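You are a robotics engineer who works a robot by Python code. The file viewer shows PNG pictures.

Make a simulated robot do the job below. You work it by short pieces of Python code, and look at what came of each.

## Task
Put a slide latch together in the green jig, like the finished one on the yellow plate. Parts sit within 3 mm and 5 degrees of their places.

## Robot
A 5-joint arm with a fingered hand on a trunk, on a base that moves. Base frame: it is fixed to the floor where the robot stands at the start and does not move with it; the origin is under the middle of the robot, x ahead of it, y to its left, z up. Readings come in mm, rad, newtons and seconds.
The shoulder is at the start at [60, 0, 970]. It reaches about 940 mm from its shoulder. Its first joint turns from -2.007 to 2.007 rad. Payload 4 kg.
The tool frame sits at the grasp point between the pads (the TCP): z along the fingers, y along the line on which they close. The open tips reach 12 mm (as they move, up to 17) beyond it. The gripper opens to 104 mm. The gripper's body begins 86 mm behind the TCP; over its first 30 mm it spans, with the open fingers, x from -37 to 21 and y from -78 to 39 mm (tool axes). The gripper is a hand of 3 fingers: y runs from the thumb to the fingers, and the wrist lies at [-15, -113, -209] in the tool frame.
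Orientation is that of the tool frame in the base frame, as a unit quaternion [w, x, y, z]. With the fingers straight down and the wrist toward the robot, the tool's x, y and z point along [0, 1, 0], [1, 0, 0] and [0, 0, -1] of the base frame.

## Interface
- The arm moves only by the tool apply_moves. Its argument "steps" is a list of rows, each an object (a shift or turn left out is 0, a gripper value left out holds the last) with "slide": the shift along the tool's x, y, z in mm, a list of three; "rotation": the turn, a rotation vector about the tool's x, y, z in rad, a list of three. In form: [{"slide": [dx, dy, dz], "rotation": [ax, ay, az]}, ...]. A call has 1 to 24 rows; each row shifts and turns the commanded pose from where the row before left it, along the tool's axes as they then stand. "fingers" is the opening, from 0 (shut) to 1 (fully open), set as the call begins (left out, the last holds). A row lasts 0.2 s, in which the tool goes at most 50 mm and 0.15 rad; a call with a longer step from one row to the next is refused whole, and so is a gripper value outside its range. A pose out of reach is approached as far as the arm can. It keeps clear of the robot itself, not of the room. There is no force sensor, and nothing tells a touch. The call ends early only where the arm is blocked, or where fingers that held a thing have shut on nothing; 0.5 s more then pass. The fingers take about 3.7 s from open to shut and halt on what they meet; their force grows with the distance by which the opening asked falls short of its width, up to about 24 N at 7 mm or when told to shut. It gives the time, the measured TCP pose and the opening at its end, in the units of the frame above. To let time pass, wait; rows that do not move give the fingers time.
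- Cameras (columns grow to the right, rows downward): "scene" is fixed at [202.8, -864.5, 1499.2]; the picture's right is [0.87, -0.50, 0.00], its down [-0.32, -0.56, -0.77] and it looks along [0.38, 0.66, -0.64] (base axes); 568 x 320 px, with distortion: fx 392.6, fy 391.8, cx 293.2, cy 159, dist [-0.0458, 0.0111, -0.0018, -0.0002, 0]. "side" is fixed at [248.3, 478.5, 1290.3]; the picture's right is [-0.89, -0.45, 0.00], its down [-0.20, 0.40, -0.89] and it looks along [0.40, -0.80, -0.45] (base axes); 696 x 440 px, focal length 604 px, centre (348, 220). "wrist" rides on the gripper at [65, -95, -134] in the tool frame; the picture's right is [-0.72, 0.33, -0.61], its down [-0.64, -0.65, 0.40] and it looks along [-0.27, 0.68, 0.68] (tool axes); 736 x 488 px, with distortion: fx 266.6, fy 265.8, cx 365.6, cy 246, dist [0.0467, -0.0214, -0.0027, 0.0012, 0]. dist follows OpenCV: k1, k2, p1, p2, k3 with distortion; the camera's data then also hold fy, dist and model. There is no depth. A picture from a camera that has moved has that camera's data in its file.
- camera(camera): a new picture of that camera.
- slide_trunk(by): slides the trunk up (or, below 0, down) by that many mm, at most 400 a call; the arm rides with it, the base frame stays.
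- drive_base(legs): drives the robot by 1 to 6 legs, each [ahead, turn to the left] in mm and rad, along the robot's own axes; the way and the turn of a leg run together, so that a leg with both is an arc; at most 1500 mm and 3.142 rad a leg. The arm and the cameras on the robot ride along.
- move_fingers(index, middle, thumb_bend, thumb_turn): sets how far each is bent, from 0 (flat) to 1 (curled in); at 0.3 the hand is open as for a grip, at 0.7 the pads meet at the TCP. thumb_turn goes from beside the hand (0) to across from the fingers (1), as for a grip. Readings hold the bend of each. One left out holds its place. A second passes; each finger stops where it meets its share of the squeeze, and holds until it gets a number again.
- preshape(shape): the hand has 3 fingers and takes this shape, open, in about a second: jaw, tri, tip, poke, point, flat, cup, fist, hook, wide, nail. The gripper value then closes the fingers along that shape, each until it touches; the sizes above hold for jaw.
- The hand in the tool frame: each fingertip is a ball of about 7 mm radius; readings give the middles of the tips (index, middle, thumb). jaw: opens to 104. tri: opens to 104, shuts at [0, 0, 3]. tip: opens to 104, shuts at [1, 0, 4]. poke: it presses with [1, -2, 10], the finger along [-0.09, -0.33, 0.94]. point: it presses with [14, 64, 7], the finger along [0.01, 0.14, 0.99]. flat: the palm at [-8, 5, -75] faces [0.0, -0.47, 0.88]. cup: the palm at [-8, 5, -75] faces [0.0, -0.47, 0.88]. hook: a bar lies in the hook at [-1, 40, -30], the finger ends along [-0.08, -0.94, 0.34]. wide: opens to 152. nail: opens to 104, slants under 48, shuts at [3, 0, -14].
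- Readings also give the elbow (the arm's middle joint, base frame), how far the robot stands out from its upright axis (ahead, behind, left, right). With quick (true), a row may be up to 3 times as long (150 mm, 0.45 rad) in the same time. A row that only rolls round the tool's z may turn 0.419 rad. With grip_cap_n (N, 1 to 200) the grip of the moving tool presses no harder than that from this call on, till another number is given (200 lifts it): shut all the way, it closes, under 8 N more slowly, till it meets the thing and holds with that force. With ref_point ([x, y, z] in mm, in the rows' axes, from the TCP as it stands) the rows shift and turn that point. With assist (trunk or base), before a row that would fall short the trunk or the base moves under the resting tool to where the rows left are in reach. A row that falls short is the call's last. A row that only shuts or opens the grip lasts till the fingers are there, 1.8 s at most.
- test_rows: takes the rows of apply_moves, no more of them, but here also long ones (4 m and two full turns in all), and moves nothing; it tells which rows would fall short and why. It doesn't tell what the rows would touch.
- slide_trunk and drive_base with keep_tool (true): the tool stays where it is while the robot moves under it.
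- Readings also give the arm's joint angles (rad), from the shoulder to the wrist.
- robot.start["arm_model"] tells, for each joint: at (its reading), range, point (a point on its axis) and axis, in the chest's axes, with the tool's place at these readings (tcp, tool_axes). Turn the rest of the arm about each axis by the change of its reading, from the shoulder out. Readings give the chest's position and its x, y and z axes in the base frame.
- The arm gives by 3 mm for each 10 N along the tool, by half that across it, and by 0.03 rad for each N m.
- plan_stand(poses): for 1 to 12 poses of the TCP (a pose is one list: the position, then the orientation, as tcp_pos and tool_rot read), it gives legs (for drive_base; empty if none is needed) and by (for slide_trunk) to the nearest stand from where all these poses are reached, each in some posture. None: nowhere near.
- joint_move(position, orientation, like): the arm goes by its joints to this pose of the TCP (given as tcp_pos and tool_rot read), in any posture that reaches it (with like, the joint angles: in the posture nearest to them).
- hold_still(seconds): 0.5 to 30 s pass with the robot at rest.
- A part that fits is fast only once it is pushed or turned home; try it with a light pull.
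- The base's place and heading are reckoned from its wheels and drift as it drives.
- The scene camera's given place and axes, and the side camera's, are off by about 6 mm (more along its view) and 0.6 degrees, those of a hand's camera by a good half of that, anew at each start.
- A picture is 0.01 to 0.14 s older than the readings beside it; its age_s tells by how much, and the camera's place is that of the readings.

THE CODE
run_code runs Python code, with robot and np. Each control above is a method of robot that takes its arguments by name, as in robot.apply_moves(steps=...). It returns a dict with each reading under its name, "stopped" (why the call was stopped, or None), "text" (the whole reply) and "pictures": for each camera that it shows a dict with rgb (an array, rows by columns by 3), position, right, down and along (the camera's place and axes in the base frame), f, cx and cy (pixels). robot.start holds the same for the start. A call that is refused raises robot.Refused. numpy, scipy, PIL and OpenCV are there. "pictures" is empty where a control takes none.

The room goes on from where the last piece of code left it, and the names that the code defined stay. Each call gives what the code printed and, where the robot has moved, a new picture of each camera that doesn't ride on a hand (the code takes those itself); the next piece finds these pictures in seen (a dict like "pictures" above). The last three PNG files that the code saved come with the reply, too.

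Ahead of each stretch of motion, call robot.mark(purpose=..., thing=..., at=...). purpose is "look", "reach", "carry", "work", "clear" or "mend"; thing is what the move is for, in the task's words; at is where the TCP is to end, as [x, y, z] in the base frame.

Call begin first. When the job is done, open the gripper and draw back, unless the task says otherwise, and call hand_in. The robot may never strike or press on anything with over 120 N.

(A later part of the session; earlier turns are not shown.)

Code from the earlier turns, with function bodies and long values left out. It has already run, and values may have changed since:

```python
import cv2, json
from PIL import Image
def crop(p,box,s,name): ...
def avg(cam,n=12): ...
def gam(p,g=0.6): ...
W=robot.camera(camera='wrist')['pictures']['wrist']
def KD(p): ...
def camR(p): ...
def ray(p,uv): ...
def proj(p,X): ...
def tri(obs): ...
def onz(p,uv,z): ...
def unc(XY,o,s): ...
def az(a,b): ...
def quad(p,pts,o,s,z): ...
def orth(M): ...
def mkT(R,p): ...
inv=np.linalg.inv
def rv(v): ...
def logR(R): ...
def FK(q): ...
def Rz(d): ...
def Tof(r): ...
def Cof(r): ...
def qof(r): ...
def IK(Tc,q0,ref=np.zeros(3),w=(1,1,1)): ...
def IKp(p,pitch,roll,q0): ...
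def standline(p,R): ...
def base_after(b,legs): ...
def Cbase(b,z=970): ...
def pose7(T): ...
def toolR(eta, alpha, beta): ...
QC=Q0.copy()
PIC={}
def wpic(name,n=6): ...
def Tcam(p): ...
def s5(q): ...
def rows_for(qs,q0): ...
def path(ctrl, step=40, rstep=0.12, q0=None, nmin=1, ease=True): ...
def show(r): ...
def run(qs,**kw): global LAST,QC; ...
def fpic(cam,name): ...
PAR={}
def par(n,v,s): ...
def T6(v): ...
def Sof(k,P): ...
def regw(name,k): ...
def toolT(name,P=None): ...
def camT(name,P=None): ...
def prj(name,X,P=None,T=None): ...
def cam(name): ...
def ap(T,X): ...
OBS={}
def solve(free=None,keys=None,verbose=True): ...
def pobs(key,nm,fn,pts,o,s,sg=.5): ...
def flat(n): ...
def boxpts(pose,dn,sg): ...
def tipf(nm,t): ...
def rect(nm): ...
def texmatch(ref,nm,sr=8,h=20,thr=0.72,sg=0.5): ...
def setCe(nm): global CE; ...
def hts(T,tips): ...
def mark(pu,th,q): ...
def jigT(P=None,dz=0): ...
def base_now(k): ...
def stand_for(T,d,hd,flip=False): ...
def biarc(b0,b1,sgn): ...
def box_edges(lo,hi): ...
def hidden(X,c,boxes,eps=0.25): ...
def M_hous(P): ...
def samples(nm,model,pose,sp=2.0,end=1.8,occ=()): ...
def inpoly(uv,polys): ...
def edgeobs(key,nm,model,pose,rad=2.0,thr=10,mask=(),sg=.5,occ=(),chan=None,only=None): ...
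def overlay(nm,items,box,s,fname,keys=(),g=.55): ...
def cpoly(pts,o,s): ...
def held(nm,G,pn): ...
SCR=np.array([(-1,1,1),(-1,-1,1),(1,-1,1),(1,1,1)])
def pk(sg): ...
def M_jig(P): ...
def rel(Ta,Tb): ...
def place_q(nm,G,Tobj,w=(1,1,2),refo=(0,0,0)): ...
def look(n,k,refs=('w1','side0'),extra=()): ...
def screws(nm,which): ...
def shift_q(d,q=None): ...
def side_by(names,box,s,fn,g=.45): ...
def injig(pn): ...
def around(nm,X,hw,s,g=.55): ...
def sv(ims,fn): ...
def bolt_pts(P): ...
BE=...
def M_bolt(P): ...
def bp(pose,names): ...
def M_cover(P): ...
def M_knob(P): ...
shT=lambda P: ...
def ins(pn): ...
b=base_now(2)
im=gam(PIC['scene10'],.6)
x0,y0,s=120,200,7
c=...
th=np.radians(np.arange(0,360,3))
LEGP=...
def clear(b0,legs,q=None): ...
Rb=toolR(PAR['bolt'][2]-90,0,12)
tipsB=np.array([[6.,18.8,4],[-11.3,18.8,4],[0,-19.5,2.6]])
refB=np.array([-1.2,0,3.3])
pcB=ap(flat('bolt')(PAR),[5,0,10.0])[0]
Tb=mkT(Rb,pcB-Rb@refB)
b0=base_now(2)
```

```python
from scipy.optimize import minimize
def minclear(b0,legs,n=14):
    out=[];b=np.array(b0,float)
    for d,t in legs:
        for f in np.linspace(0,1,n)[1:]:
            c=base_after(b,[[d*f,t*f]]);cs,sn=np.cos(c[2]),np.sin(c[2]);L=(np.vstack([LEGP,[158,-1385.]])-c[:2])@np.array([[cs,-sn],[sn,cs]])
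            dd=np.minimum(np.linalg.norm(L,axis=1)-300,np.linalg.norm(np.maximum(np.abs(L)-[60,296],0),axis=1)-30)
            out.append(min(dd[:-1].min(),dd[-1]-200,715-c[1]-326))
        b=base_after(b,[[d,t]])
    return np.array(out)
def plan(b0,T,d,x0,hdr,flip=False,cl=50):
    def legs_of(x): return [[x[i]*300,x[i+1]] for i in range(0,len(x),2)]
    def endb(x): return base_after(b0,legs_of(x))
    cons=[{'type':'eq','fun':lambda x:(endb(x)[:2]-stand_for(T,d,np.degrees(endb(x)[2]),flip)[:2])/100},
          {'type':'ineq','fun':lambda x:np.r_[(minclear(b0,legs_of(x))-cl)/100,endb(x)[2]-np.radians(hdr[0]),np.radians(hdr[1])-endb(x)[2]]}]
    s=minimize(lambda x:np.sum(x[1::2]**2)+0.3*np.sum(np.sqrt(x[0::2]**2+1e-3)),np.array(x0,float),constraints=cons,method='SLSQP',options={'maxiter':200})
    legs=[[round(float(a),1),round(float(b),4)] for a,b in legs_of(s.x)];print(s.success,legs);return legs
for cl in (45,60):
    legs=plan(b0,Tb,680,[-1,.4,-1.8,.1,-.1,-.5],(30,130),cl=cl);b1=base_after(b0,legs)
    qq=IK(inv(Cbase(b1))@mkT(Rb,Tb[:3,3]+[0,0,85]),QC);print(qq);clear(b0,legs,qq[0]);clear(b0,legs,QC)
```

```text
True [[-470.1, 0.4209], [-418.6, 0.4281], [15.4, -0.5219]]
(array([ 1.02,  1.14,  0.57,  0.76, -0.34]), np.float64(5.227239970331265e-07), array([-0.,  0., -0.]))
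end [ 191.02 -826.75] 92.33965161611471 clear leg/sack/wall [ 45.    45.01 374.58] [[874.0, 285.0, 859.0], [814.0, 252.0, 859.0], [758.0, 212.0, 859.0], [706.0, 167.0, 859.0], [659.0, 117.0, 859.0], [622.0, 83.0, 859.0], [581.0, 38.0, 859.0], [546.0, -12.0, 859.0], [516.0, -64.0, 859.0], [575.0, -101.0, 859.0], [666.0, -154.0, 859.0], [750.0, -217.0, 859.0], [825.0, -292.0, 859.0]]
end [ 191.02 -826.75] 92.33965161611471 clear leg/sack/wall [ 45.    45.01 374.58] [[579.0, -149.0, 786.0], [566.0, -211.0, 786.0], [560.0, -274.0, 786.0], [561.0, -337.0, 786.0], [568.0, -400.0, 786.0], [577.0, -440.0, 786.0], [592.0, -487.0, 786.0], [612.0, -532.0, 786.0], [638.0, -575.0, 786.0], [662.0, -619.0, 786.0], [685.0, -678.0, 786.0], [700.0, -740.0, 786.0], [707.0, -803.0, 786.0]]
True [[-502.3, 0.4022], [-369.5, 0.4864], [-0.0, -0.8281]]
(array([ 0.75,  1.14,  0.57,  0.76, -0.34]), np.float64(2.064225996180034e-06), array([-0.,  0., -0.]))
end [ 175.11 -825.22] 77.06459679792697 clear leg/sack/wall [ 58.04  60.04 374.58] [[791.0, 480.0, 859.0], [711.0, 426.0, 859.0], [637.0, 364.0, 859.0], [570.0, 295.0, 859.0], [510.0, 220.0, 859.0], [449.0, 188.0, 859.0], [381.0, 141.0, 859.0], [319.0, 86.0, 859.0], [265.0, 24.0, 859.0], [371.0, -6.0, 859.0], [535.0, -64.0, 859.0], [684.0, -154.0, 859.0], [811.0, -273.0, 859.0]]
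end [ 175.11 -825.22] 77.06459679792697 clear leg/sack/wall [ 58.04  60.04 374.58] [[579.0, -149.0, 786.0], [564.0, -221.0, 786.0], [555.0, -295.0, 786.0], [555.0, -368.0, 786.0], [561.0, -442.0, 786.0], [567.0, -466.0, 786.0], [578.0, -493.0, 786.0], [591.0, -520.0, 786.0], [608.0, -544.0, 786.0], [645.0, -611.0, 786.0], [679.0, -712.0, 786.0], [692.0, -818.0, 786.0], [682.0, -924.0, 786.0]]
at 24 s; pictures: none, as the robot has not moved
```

```python
legs=plan(b0,Tb,680,[-1,.4,-1.8,.1,-.1,-.5],(30,130),cl=48)
s0=s5(QC);s=np.array([60+630*np.cos(1.42),-630*np.sin(1.42),885-970,2.47,-0.36])
qs=path([s0+[0,0,110,0,0],s]);print(np.array([(CE@FK(q))[:3,3] for q in qs]));clear(b0,legs,qs[-1])
mark('clear','latch housing',qs[-1]);r=run(qs)
look(11,2,('w1','side0','w2'))
robot.mark(purpose='reach',thing='latch bolt',at=[round(float(v)) for v in (Cbase(base_after(b0,legs[:2]))@FK(QC))[:3,3]])
r=robot.drive_base(legs=legs[:2]);LAST=r;show(r);print(r['robot x, y, heading'],base_after(b0,legs[:2]))
p=wpic('w12');regw('w12',3);fpic('side','side12')
crop(gam(PIC['w11'],.6),(0,0,736,488),2,'a.png');crop(gam(p,.6),(0,0,736,488),2,'b.png')
```

```text
True [[-477.8, 0.4151], [-409.1, 0.4597], [12.2, -0.5583]]
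[[ 579.73 -147.11  805.49]
 [ 587.56 -140.15  835.47]
 [ 608.5  -121.44  863.36]
 [ 635.74  -97.04  879.14]
 [ 664.9   -70.91  886.9 ]
 [ 694.57  -44.32  889.74]
 [ 718.36  -22.98  889.64]
 [ 730.25  -12.32  888.99]]
end [ 190.34 -826.72] 91.73231635327603 clear leg/sack/wall [ 48.    48.   374.58] [[730.0, -13.0, 885.0], [702.0, -63.0, 885.0], [679.0, -115.0, 885.0], [661.0, -169.0, 885.0], [649.0, -225.0, 885.0], [639.0, -253.0, 885.0], [631.0, -287.0, 885.0], [626.0, -322.0, 885.0], [626.0, -358.0, 885.0], [667.0, -404.0, 885.0], [722.0, -472.0, 885.0], [766.0, -546.0, 885.0], [800.0, -626.0, 885.0]]
stopped None t 26.1 tcp [726.8, 0.3, 885.4] meas-cmd [-3.89  3.38  0.97] [0.05 0.21 0.14] dq mrad [-3.64 -7.66  9.04  1.63  0.  ] 
 gap 50.7 [0.51, 0.51, 0.51, 1.0] [[5.6, 31.9, 3.8], [-10.8, 32.5, 3.8], [0.3, -32.4, 3.8]]
w1 w11 67 of 69 [0.36 0.74] [0.57 0.51]
side0 w11 57 of 57 [0.13 0.41] [0.48 0.41]
w2 w11 17 of 17 [0.09 0.95] [0.42 0.18]
Nw11 [-0.57  0.57  0.64  0.1  -0.04 -0.05] +- [0.11 0.12 0.14 0.05 0.02 0.02]
{'x_w1_w11': 0.16, 'x_side0_w11': 0.11, 'x_w2_w11': 0.22}
stopped None t 31.5 tcp [620.8, -393.6, 884.5] meas-cmd [-2.99 -1.4   0.48] [0.02 0.24 0.18] dq mrad [-3.64 -7.66 11.04 -0.37  0.  ] 
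 gap 50.7 [0.51, 0.51, 0.51, 1.0] [[5.6, 31.9, 3.8], [-10.8, 32.5, 3.8], [0.3, -32.4, 3.8]]
[185.5, -861.0, 2.138] [ 194.01 -838.19    2.16]
at 32 s; pictures: scene, side, a.png, b.png
```

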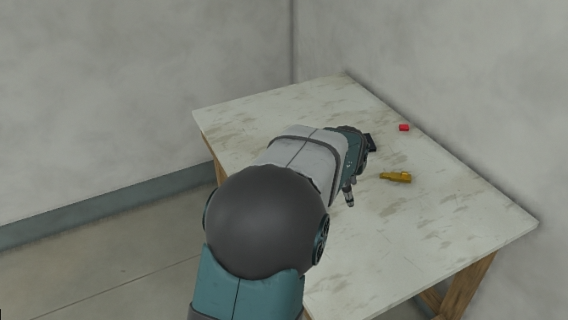

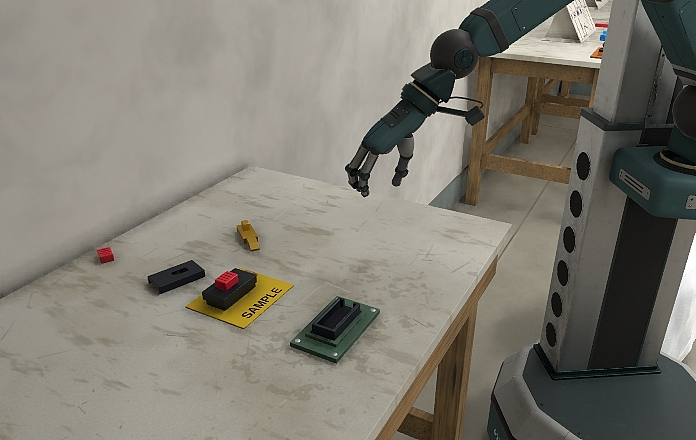

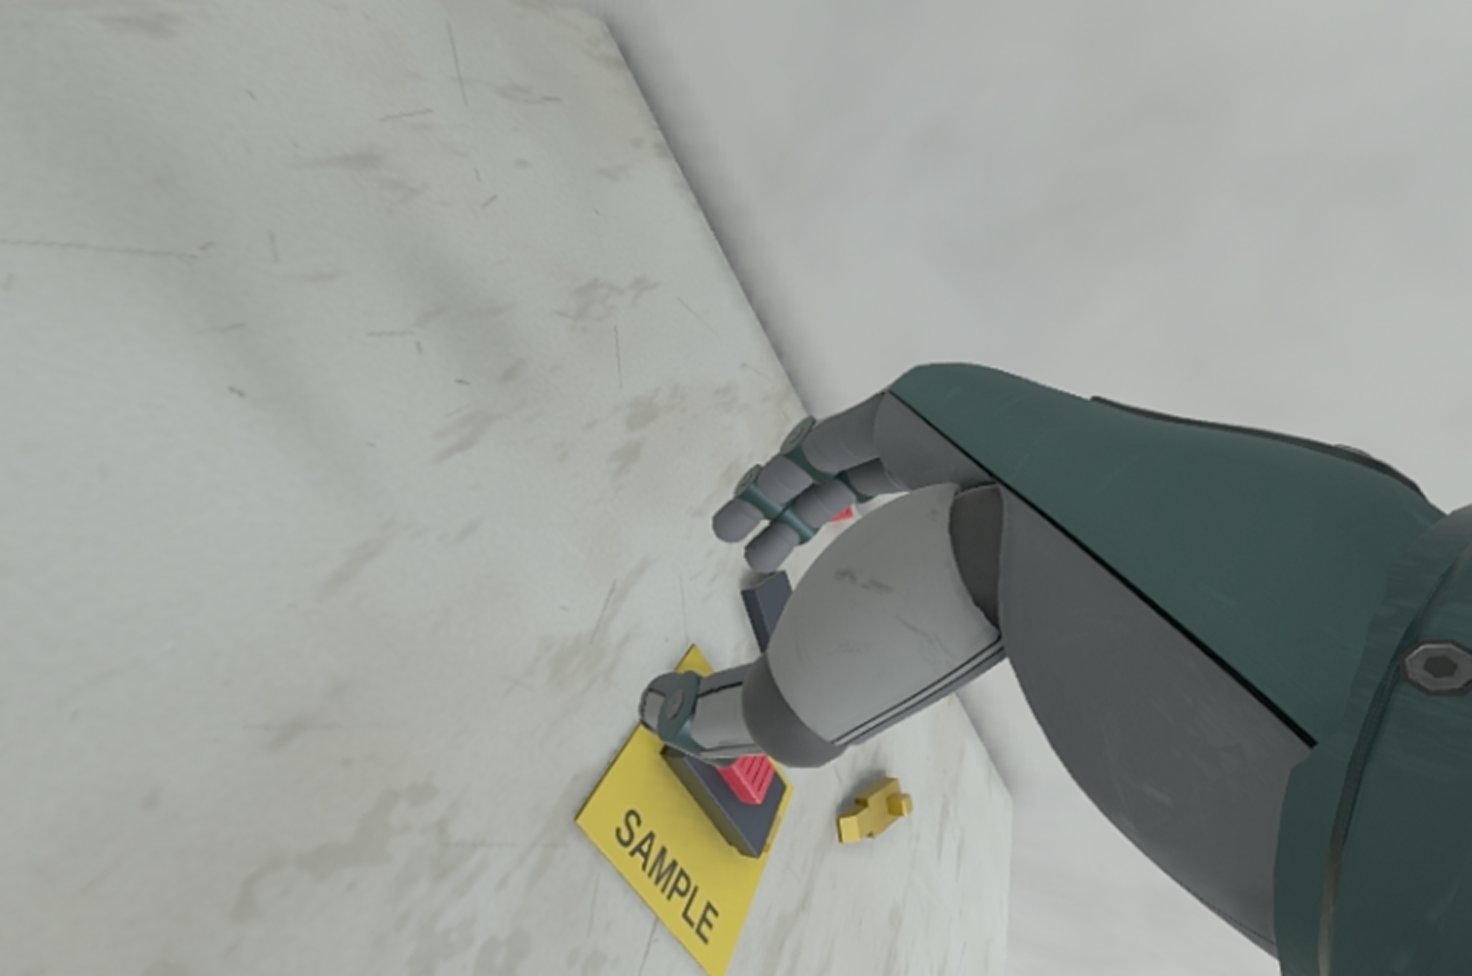

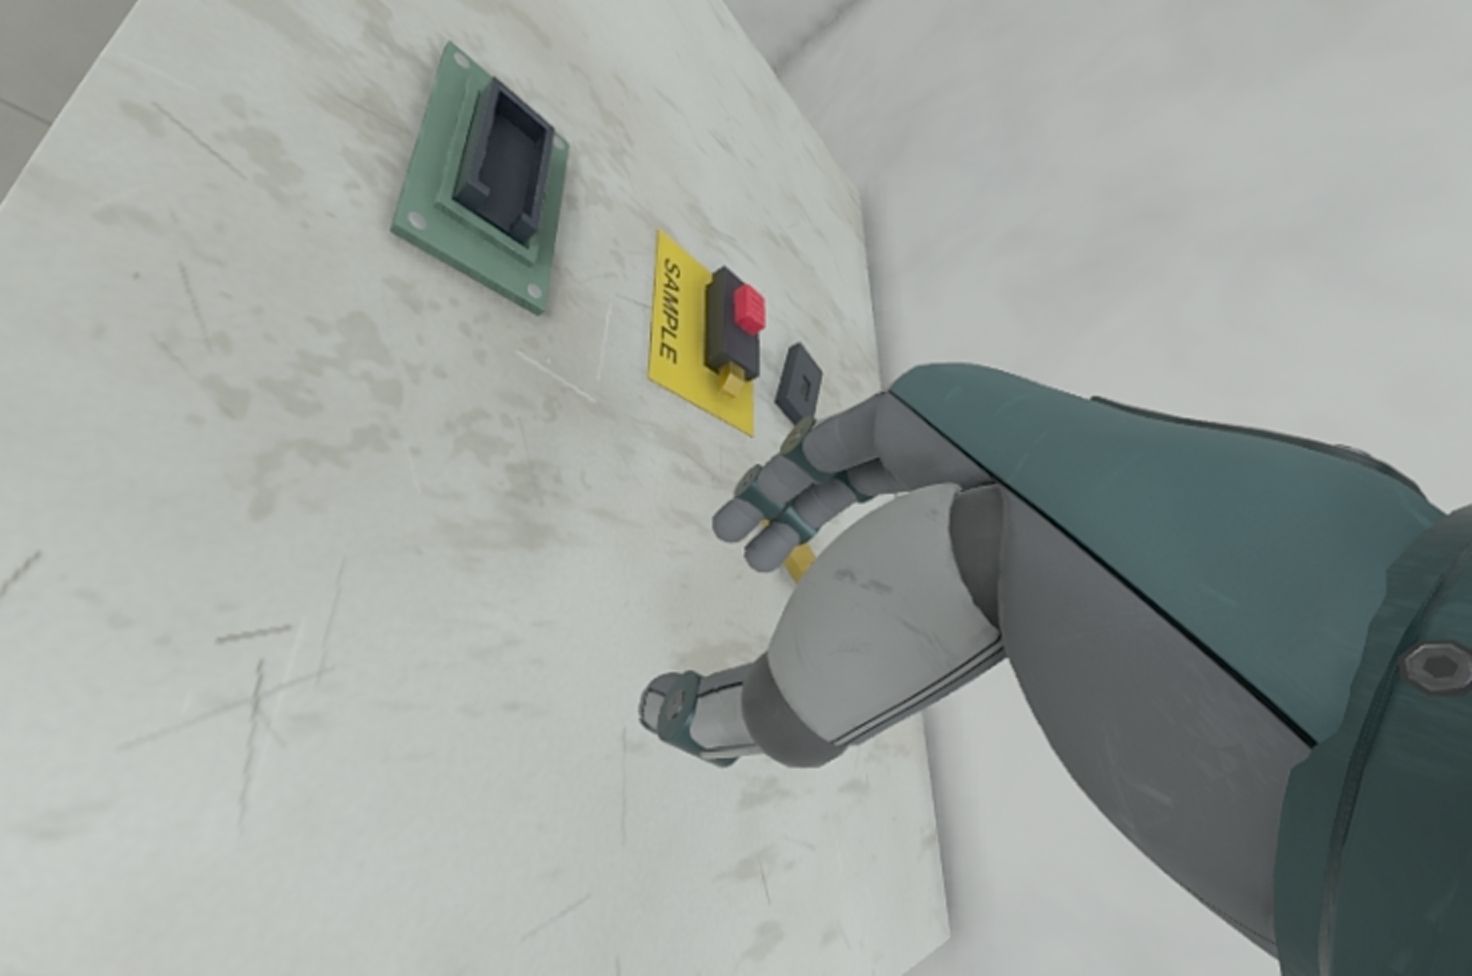

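```python
pobs('j_w12','w12',boxpts(flat('jig'),'SD',SCR[1:]),[(462,60),(417,219),(534,291)],(0,0),2,.5)
ROB=False;solve(['S3','Nw12'],['j_w12']);ROB=True
screws('w12',[1,2,3])
for rf in ('w1','side0','w5'): texmatch(rf,'w12')
solve(verbose=['E','zt','S3','jig','bolt','cover','knob'])
b0=base_now(3);print(b0,np.degrees(b0[2]))
pcB=ap(flat('bolt')(PAR),[5,0,10.0])[0];Rb=toolR(PAR['bolt'][2]-90,0,12);Tb=mkT(Rb,pcB-Rb@refB)
print(IK(inv(Cbase(b0))@Tb,QC))
legs=plan(b0,Tb,680,[.05,-.5],(30,130),cl=20);clear(b0,legs,QC)
overlay('w12',[(M_hous,injig('hj'))],(205,25,295,135),10,'a.png',g=.4)
overlay('side12',[(M_hous,injig('hj'))],(300,290,372,350),15,'b.png',g=.4)
overlay('w11',[(M_bolt,flat('bolt'))],(410,380,465,430),16,'c.png',g=.7)
```

```text
S3 [-0.62  3.54 -0.17] +- [0.81 0.97 0.28]
Nw12 [ 0.03  0.01  0.09  0.01 -0.02 -0.  ] +- [0.5  0.5  0.48 0.11 0.11 0.12]
{'j_w12': 0.19}
screw resid [[-0.26 -0.14]
 [-0.08  0.35]
 [ 0.07  0.18]]
w1 w12 38 of 38 [-1.09 -0.68] [0.73 0.34]
side0 w12 93 of 97 [ 0.13 -0.74] [0.77 0.37]
w5 w12 19 of 19 [ 0.38 -0.77] [0.28 0.18]
E [-0.64 -1.37  4.66 -0.02  0.09 -0.34] +- [0.29 0.32 0.48 0.07 0.04 0.06]
zt [760.69] +- [0.43]
jig [ 576.11 -151.71  -91.92] +- [0.46 0.37 0.09]
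bolt [ 852.74 -322.73  139.6 ] +- [0.77 0.57 0.46]
cover [ 866.73 -149.14   67.84] +- [0.76 0.61 0.52]
knob [1022.1  -146.99  -31.89] +- [0.95 0.71 1.03]
S3 [-0.28  4.51 -0.37] +- [0.83 0.66 0.13]
{'j_w1': 0.09, 'j_s': 0.17, 'j_c': 0.16, 'y_w1': 0.12, 'y_w2': 0.14, 'y_s': 0.33, 'y_c': 0.28, 't_w2': 0.53, 't_w1': 0.34, 't_s2': 0.53, 'x_w1_w2': 0.11, 'x_w1_side0': 0.08, 'x_w2_side0': 0.09, 'x_w1_scene0': 0.07, 'x_w1_w3': 0.1, 'x_w2_w3': 0.08, 'x_w1_w5': 0.09, 'x_side0_w5': 0.14, 'e_h2': 0.09, 'e_h3': 0.08, 'e_h1': 0.25, 'e_hs': 0.18, 'e_h5': 0.29, 'e_hs5': 0.24, 'j_w6': 0.21, 'x_w1_w6': 0.22, 'x_side0_w6': 0.11, 'r_w6': 0.26, 'p_w6': 0.75, 'r_w1': 0.27, 'p_w1': 0.63, 'jp_w6': 0.27, 'jp_s': 0.16, 'e_h6': 0.24, 'e_hs6': 0.2, 'x_w1_w7': 0.11, 'x_side0_w7': 0.11, 'x_w6_w7': 0.12, 'j_w7': 0.03, 'e_h7': 0.3, 'e_hs7': 0.25, 'x_side0_w8': 0.11, 'x_w6_w8': 0.09, 'x_w7_w8': 0.07, 'j_w8': 0.05, 'x_w7_w9': 0.19, 'x_w8_w9': 0.07, 'j_w9': 0.05, 'x_w7_w10': 0.12, 'x_w8_w10': 0.1, 'j_w10': 0.06, 'b_w5': 0.27, 'b_s': 0.35, 'c_s': 0.36, 'c_w1': 0.28, 'k_s': 0.19, 'k_w2': 0.49, 'sc_w1': 0.29, 'sc_s': 0.3, 'sc_w7': 0.35, 'sh_w7': 0.35, 'sk_w7': 0.38, 'sk_s': 0.39, 'sb_w5': 0.21, 'x_w1_w11': 0.15, 'x_side0_w11': 0.11, 'x_w2_w11': 0.19, 'j_w12': 0.1, 'x_w1_w12': 0.1, 'x_side0_w12': 0.12, 'x_w5_w12': 0.09}
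[ 178.46 -851.85    2.14] 122.34125027581284
(array([ 1.54,  1.48,  0.21,  0.59, -0.34]), np.float64(0.02601821990571258), array([-10.68,  -0.54,   0.02]))
True [[26.9, -0.8198]]
end [ 174.43 -826.01] 75.37017023098797 clear leg/sack/wall [  74.31   33.54 1215.01] [[622.0, -388.0, 885.0], [704.0, -482.0, 885.0], [765.0, -591.0, 885.0], [803.0, -710.0, 885.0], [816.0, -834.0, 885.0]]
at 32 s; pictures: a.png, b.png, c.png
```

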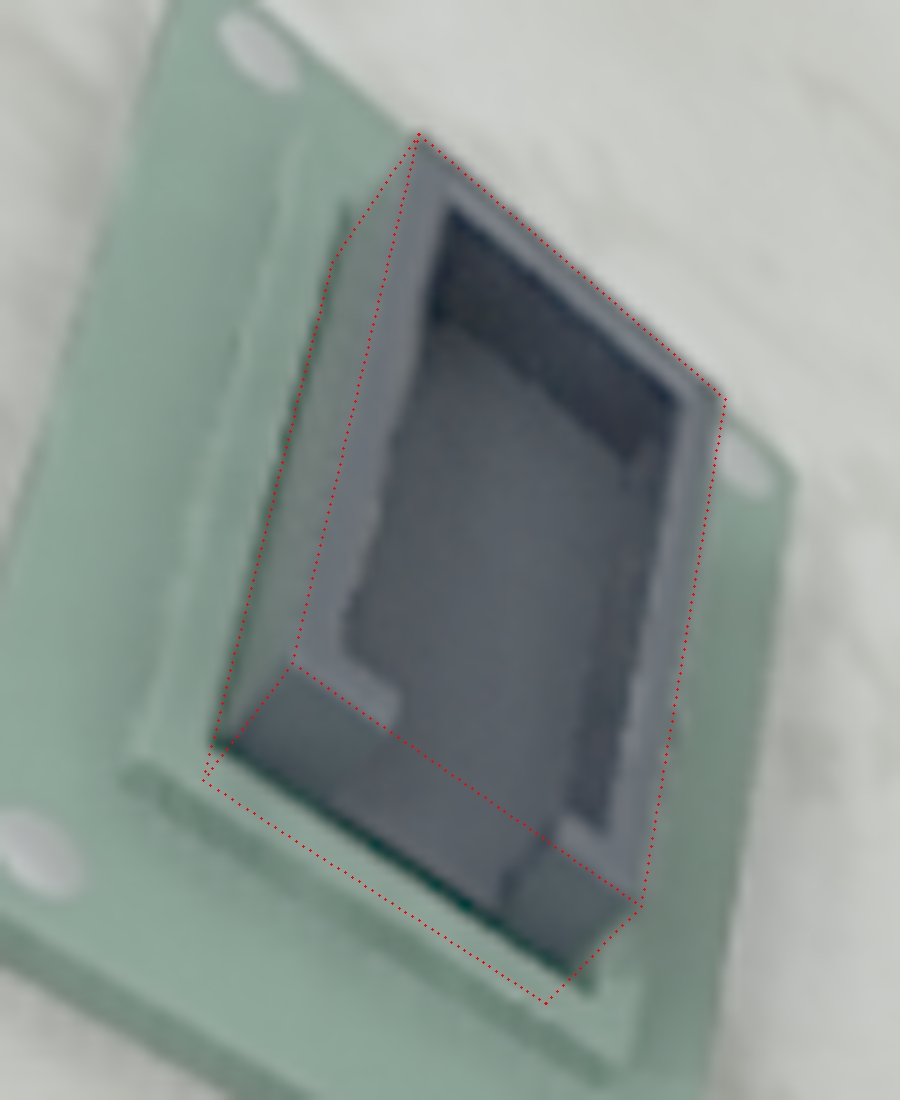

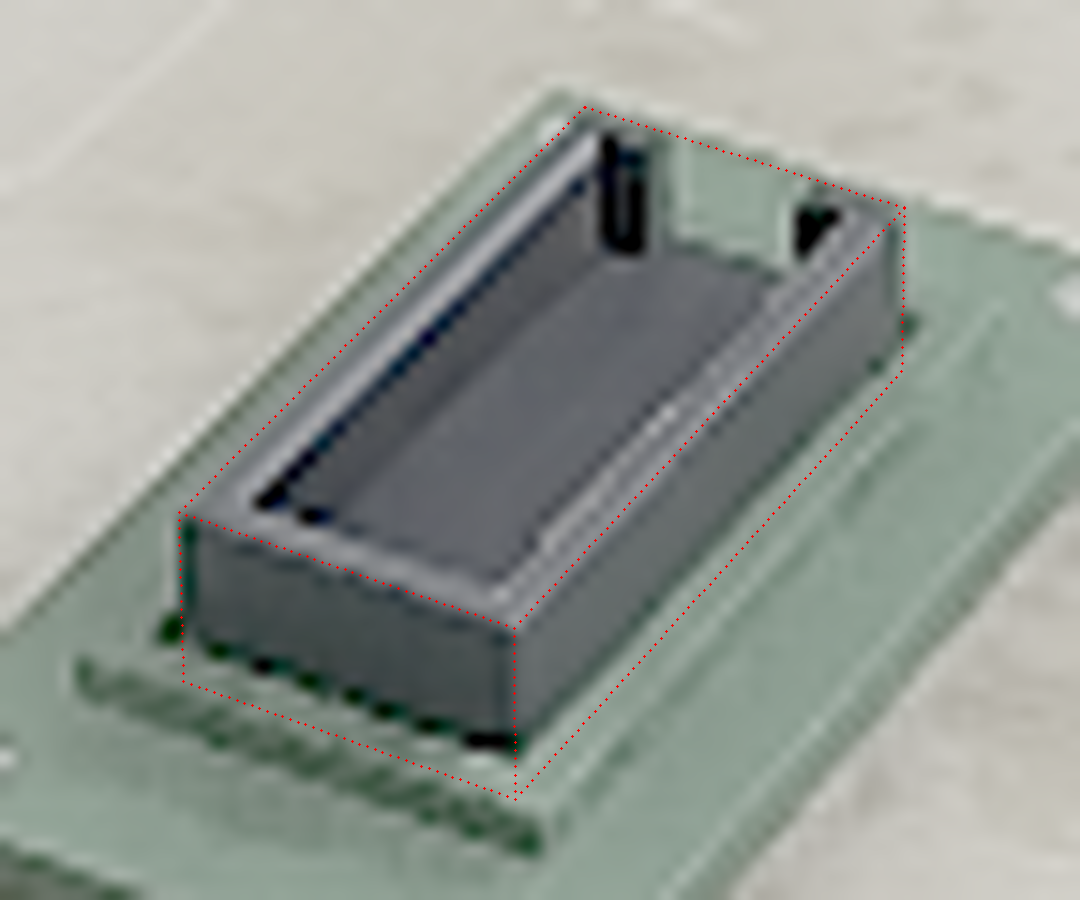

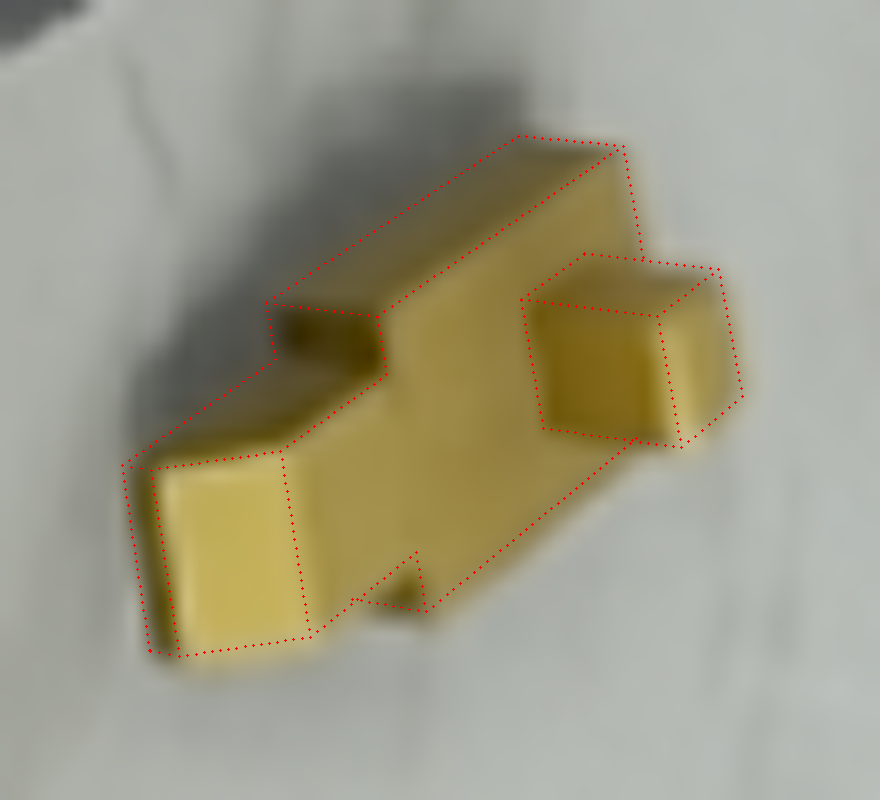

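```python
legs=plan(b0,Tb,683,[.05,-.5],(30,130),cl=20)
robot.mark(purpose='reach',thing='latch bolt',at=[round(float(v)) for v in Tb[:3,3]+[0,0,40]])
r=robot.drive_base(legs=legs);LAST=r;print(r['stopped'],r['robot x, y, heading'])
wpic('w13');regw('w13',4)
for rf in ('w12','side0','w5'): texmatch(rf,'w13',sr=12)
ks=[k for k in OBS if OBS[k][0]=='w13']
if ks: solve(['S4','Nw13'],ks)
print(base_now(4))
CE=Sof(4,PAR)@Cof(LAST)
print(IK(inv(CE)@Tb,QC,refB))
qg,e,er=IK(inv(CE)@mkT(Rb,Tb[:3,3]+[0,0,40]),QC,refB,w=(1,1,1));print(qg,e,er)
s=s5(qg);qs=path([s+[0,0,70,0,0],s],step=45);print(len(qs),robot.test_rows(steps=rows_for(qs,QC))['text'])
```

```text
True [[24.5, -0.7796]]
None [179.5, -838.0, 1.393]
w12 w13 few 1
side0 w13 4 of 4 [-3.97  8.13] [0.29 0.28]
w5 w13 few 0
S4 [ 5.21 -2.27 -0.59] +- [2.23 1.71 0.25]
Nw13 [-0.01  0.   -0.01  0.01  0.    0.  ] +- [0.5  0.5  0.49 0.11 0.12 0.12]
{'x_side0_w13': 0.24}
[ 176.38 -832.44    1.38]
(array([ 0.78,  1.24,  0.6 ,  0.62, -0.34]), np.float64(4.6725708411666416e-05), array([ 0.08, -0.08,  0.09]))
[ 0.78  1.2   0.58  0.69 -0.34] 4.66991829986917e-05 [ 0.08 -0.08  0.09]
13 every row is in reach
fingertips at the last pose, as now bent (base frame): [[856.0, -284.0, 810.0], [869.0, -294.0, 813.0], [819.0, -337.0, 812.0]]
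at 34 s; pictures: scene, side
```

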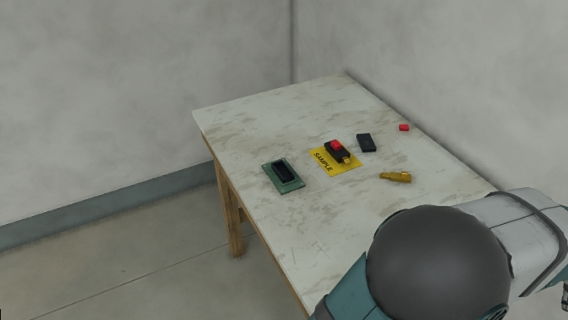

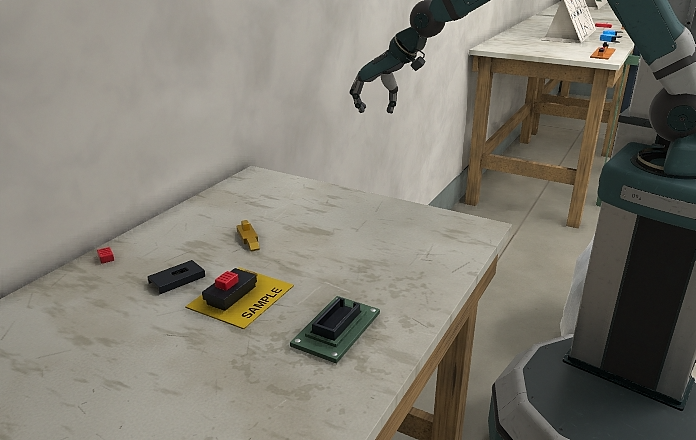

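```python
mark('reach','latch bolt',qg);r=run(qs,fingers=0.42)
OBS.pop('x_side0_w13',None)
look(14,4,('w1','side0','w5','w12'),extra=['S4'])
overlay('w14',[(M_bolt,flat('bolt'))],(230,230,400,390),7,'a.png',g=.7)
crop(gam(PIC['w14'],.6),(0,0,736,488),2,'b.png')
```

```text
stopped None t 37.3 tcp [838.4, -310.6, 814.5] meas-cmd [-5.6   2.66  0.83] [ 0.29  0.07 -0.22] dq mrad [ -4.84 -21.04  37.22 -15.43   8.26] 
 gap 44.6 [0.53, 0.53, 0.51, 1.0] [[5.8, 28.3, 4.3], [-11.5, 28.9, 3.7], [-0.1, -30.7, 3.2]]
w1 w14 20 of 20 [-0.49 -0.5 ] [0.32 0.31]
side0 w14 33 of 33 [-0.73 -0.5 ] [0.29 0.3 ]
w5 w14 12 of 12 [-0.49 -0.67] [0.18 0.17]
w12 w14 8 of 8 [-0.5  -0.48] [0.42 0.36]
Nw14 [-0.07  0.   -0.28  0.07  0.05 -0.01] +- [0.49 0.5  0.16 0.05 0.05 0.12]
S4 [ 5.88 -1.17 -0.69] +- [0.61 0.75 0.12]
{'x_w1_w14': 0.18, 'x_side0_w14': 0.19, 'x_w5_w14': 0.13, 'x_w12_w14': 0.28}
at 37 s; pictures: scene, side, a.png, b.png
```

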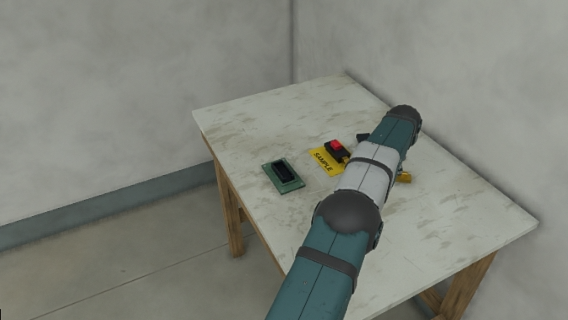

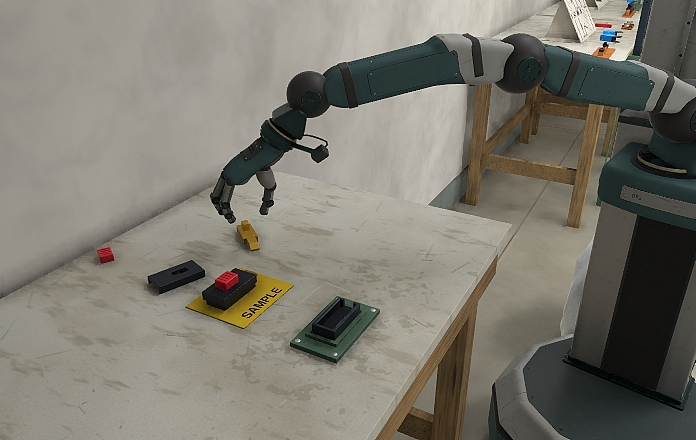

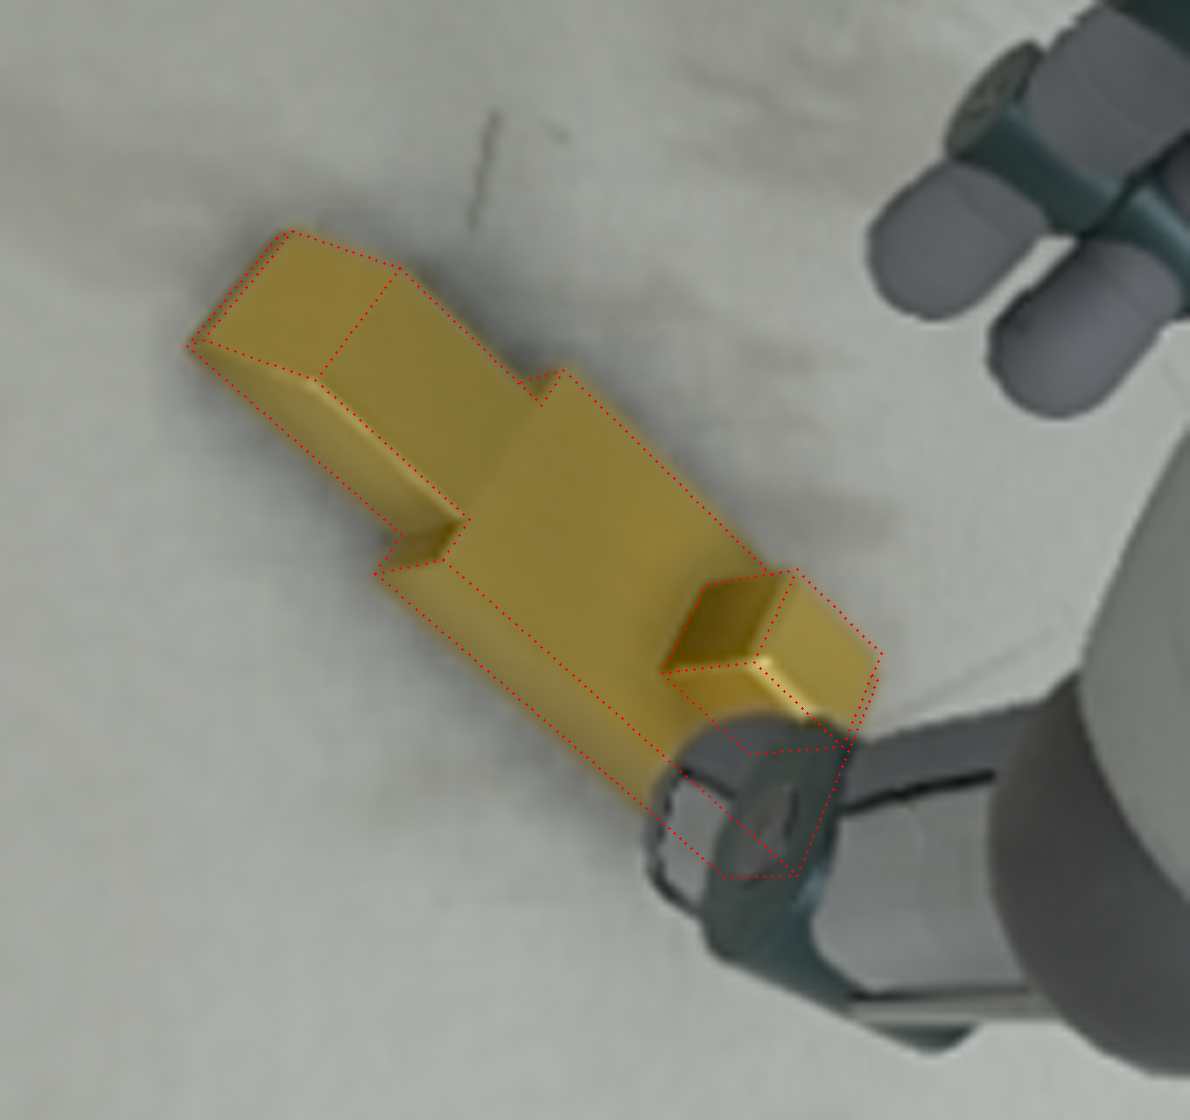

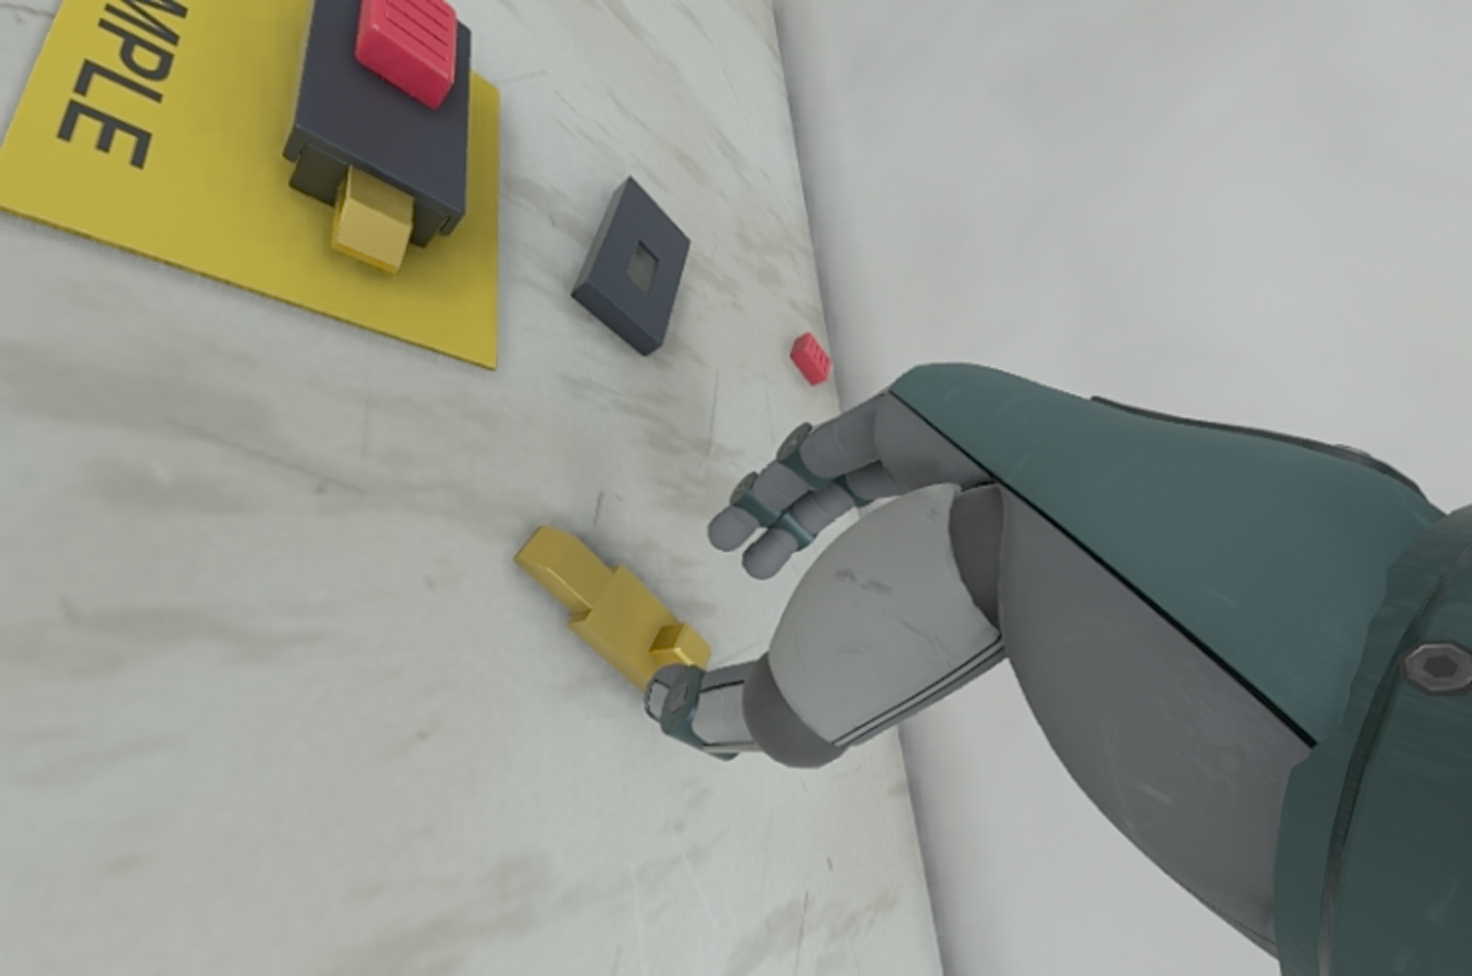

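```python
for n in ('w8','w9'): print(n,ap(inv(jigT())@toolT(n),[[5.7,20.2,4],[-11.5,21.2,3.8],[0,-25.2,2.9]]))
mb14=[cpoly([(625,850),(650,760),(720,700),(830,700),(870,730),(1190,650),(1190,1120),(650,1120)],(230,230),7)]
YB=(.7,.3,-1)
for it in range(2):
    edgeobs('e_b14','w14',M_bolt,flat('bolt'),mask=mb14,thr=10,chan=YB,rad=1.5);edgeobs('e_b5','w5',M_bolt,flat('bolt'),thr=12,chan=YB,rad=1.5);edgeobs('e_bs','side0',M_bolt,flat('bolt'),thr=20,chan=(0,0,1),rad=1.2)
    edgeobs('e_b14g','w14',M_bolt,flat('bolt'),mask=mb14,thr=10,rad=1.3)
    solve(['bolt','BD','BN','BP'],['e_b14','e_b14g','e_b5','e_bs','b_w5','b_s'],verbose=it==1)
solve(verbose=False);print(PAR['bolt'],PAR['zt'],PAR['RD'])
overlay('w14',[(M_bolt,flat('bolt'))],(245,250,365,360),9,'a.png',['e_b14'],g=.7)
overlay('w14',[(M_bolt,ins('sb')),(M_cover,ins('sc')),(M_knob,ins('sk'))],(130,0,260,145),7,'b.png',g=.45)
overlay('w14',[(M_cover,flat('cover')),(M_knob,flat('knob'))],(275,80,435,200),8,'c.png',g=.45)
```

```text
w8 [[ -8.53  23.31  22.53]
 [  7.89  24.15  27.69]
 [ -4.15 -22.1   26.2 ]]
w9 [[ -8.67  23.92  22.12]
 [  7.75  24.72  27.29]
 [ -4.32 -21.51  25.6 ]]
bolt [ 852.28 -322.58  139.56] +- [0.11 0.08 0.09]
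BD [55.81 25.73 12.12] +- [0.21 0.12 0.12]
BN [28.96 15.45  8.25  1.74] +- [0.14 0.11 0.36 0.31]
BP [-8.39 16.58 11.35 25.48] +- [0.16 0.22 0.17 0.15]
{'e_b14': 0.26, 'e_b14g': 0.38, 'e_b5': 0.41, 'e_bs': 0.39, 'b_w5': 0.45, 'b_s': 0.31}
[ 852.2  -322.55  139.54] [760.67] [88.85 48.92 13.43]
at 37 s; pictures: a.png, b.png, c.png
```

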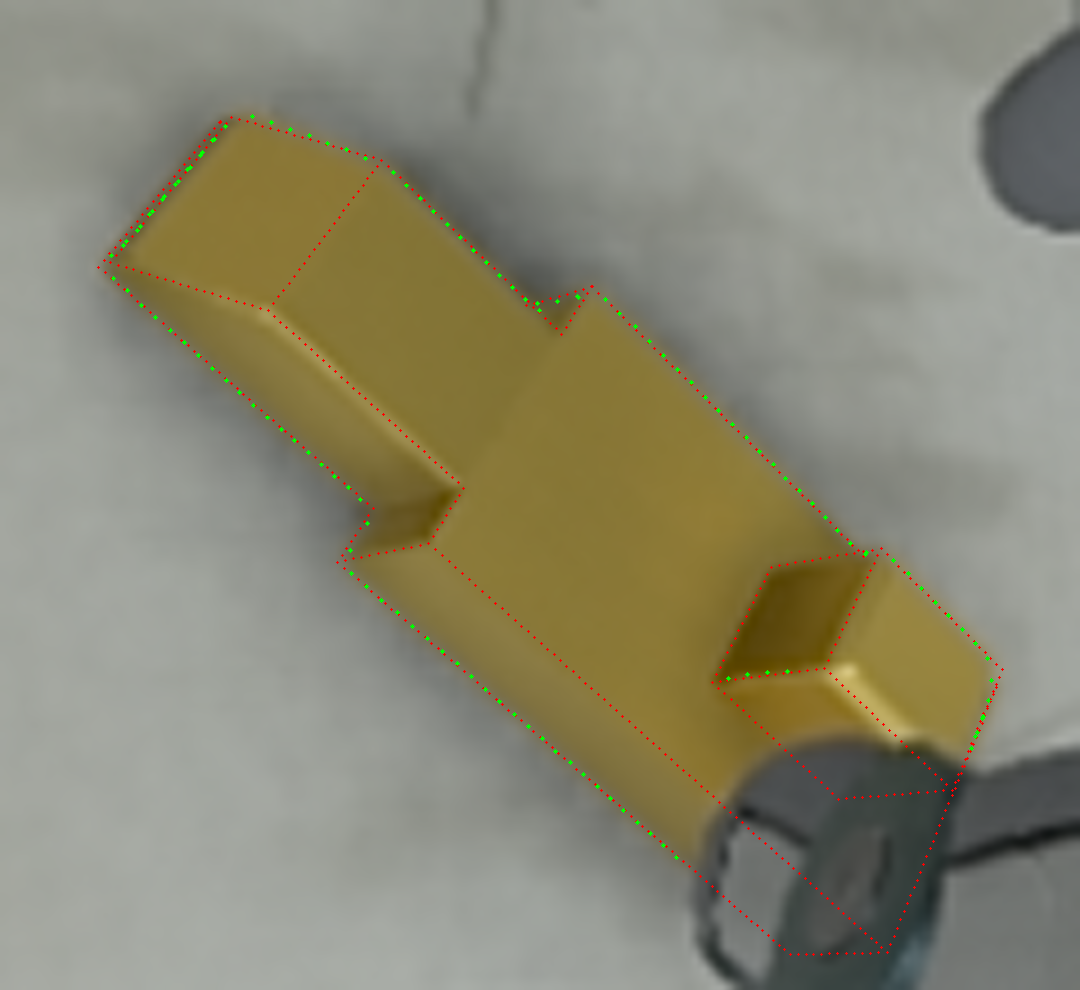

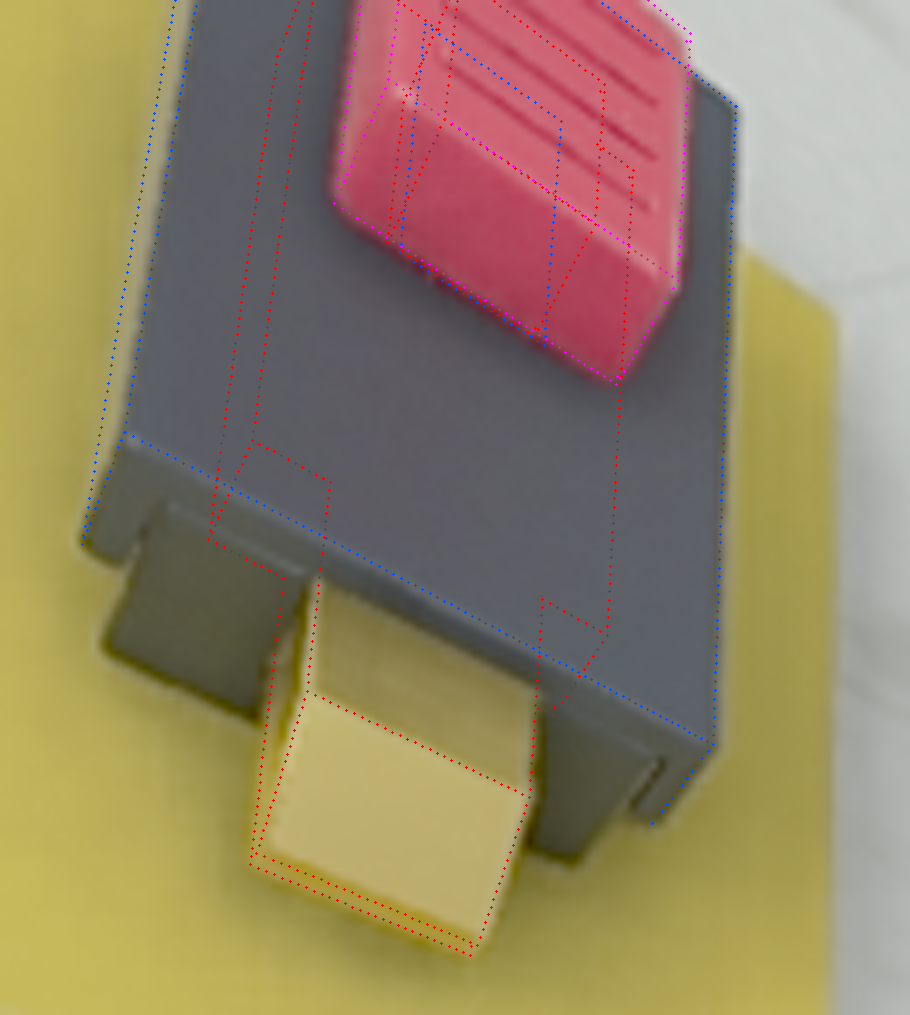

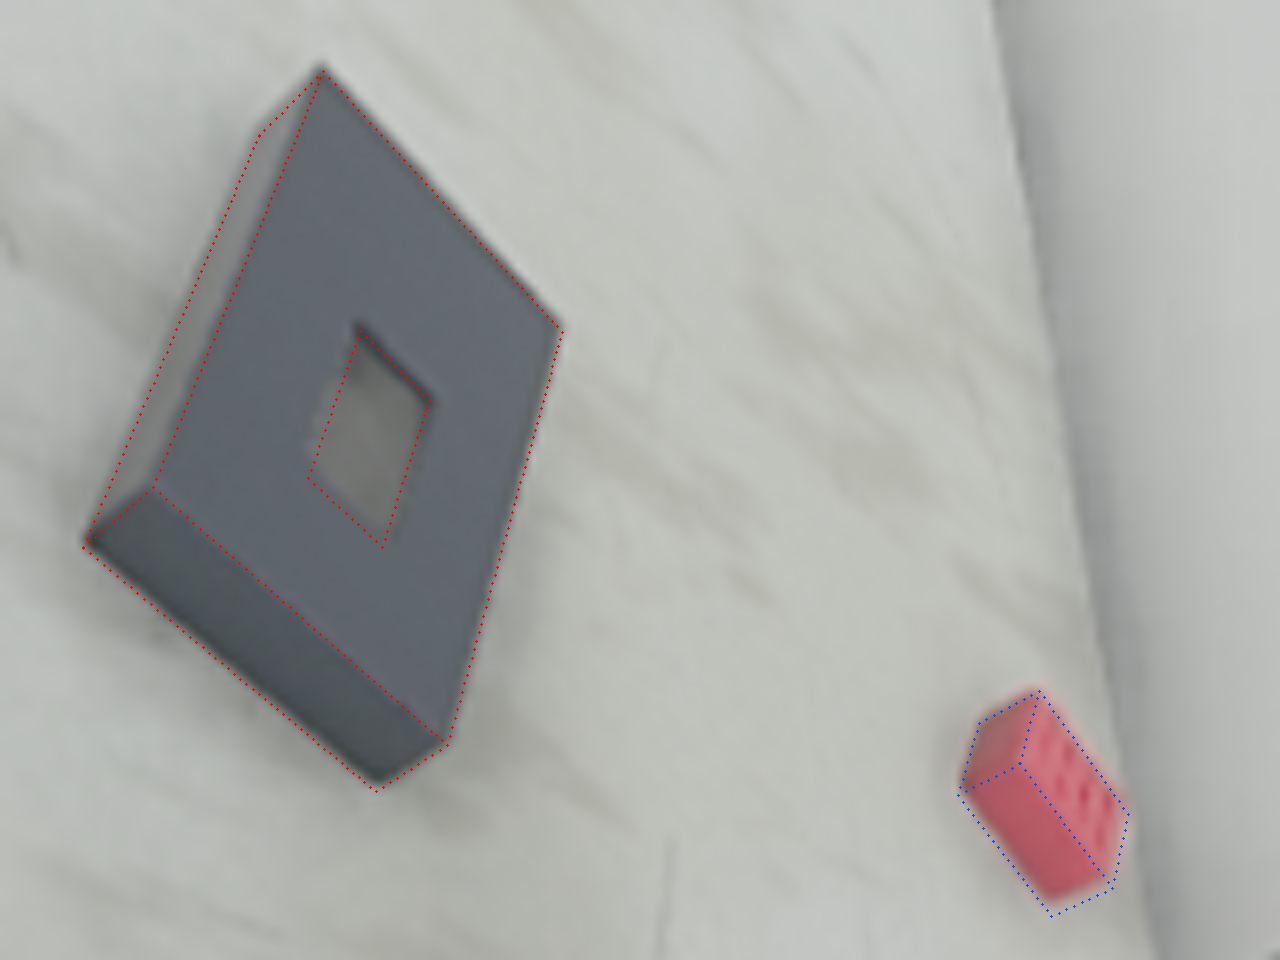

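```python
def resync():
    global QC
    QC=qof(LAST).astype(float)
resync();setCe('w14')
refB=np.array([-1.2,-1.2,3.4]);Rb=toolR(PAR['bolt'][2]-90,0.3,11.7);pcB=ap(flat('bolt')(PAR),[6,0,10.3])[0]
qg,e,er=IK(inv(CE)@mkT(Rb,pcB-Rb@refB),QC,refB);print(e,er,ap(inv(flat('bolt')(PAR))@CE@FK(qg),tipsB))
mark('reach','latch bolt',qg);r=run(path([s5(qg)],step=14))
look(15,4,('w14','side0','w5'));print(ap(inv(flat('bolt')(PAR))@toolT('w15'),tipsB))
overlay('w15',[(M_bolt,flat('bolt'))],(260,230,420,380),7,'a.png',g=.7)
crop(gam(PIC['side15']),(200,190,290,265),12,'b.png')
```

```text
1.8508432700609904e-05 [ 0.03 -0.03  0.03] [[ 12.92 -19.99   8.16]
 [ -4.02 -20.    11.65]
 [  7.35  18.3   10.93]]
stopped None t 38.6 tcp [844.2, -313.3, 775.1] meas-cmd [ 0.89 -0.48  1.12] [ 0.   -0.14  0.24] dq mrad [-1.01  4.11 -9.18  5.32 -4.7 ] 
 gap 44.6 [0.53, 0.53, 0.51, 1.0] [[5.8, 28.3, 4.3], [-11.5, 28.9, 3.7], [-0.1, -30.7, 3.2]]
w14 w15 24 of 24 [2.67 1.8 ] [0.94 1.81]
side0 w15 20 of 21 [2.72 2.2 ] [0.85 1.86]
w5 w15 5 of 5 [1.43 0.17] [0.88 0.91]
Nw15 [ 0.81 -0.13  0.74  0.13 -0.01  0.05] +- [0.06 0.08 0.17 0.04 0.06 0.02]
{'x_w14_w15': 0.13, 'x_side0_w15': 0.25, 'x_w5_w15': 0.31}
[[ 12.72 -19.99   8.59]
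 [ -4.21 -20.07  12.13]
 [  7.01  18.28  11.44]]
at 39 s; pictures: scene, side, a.png, b.png
```

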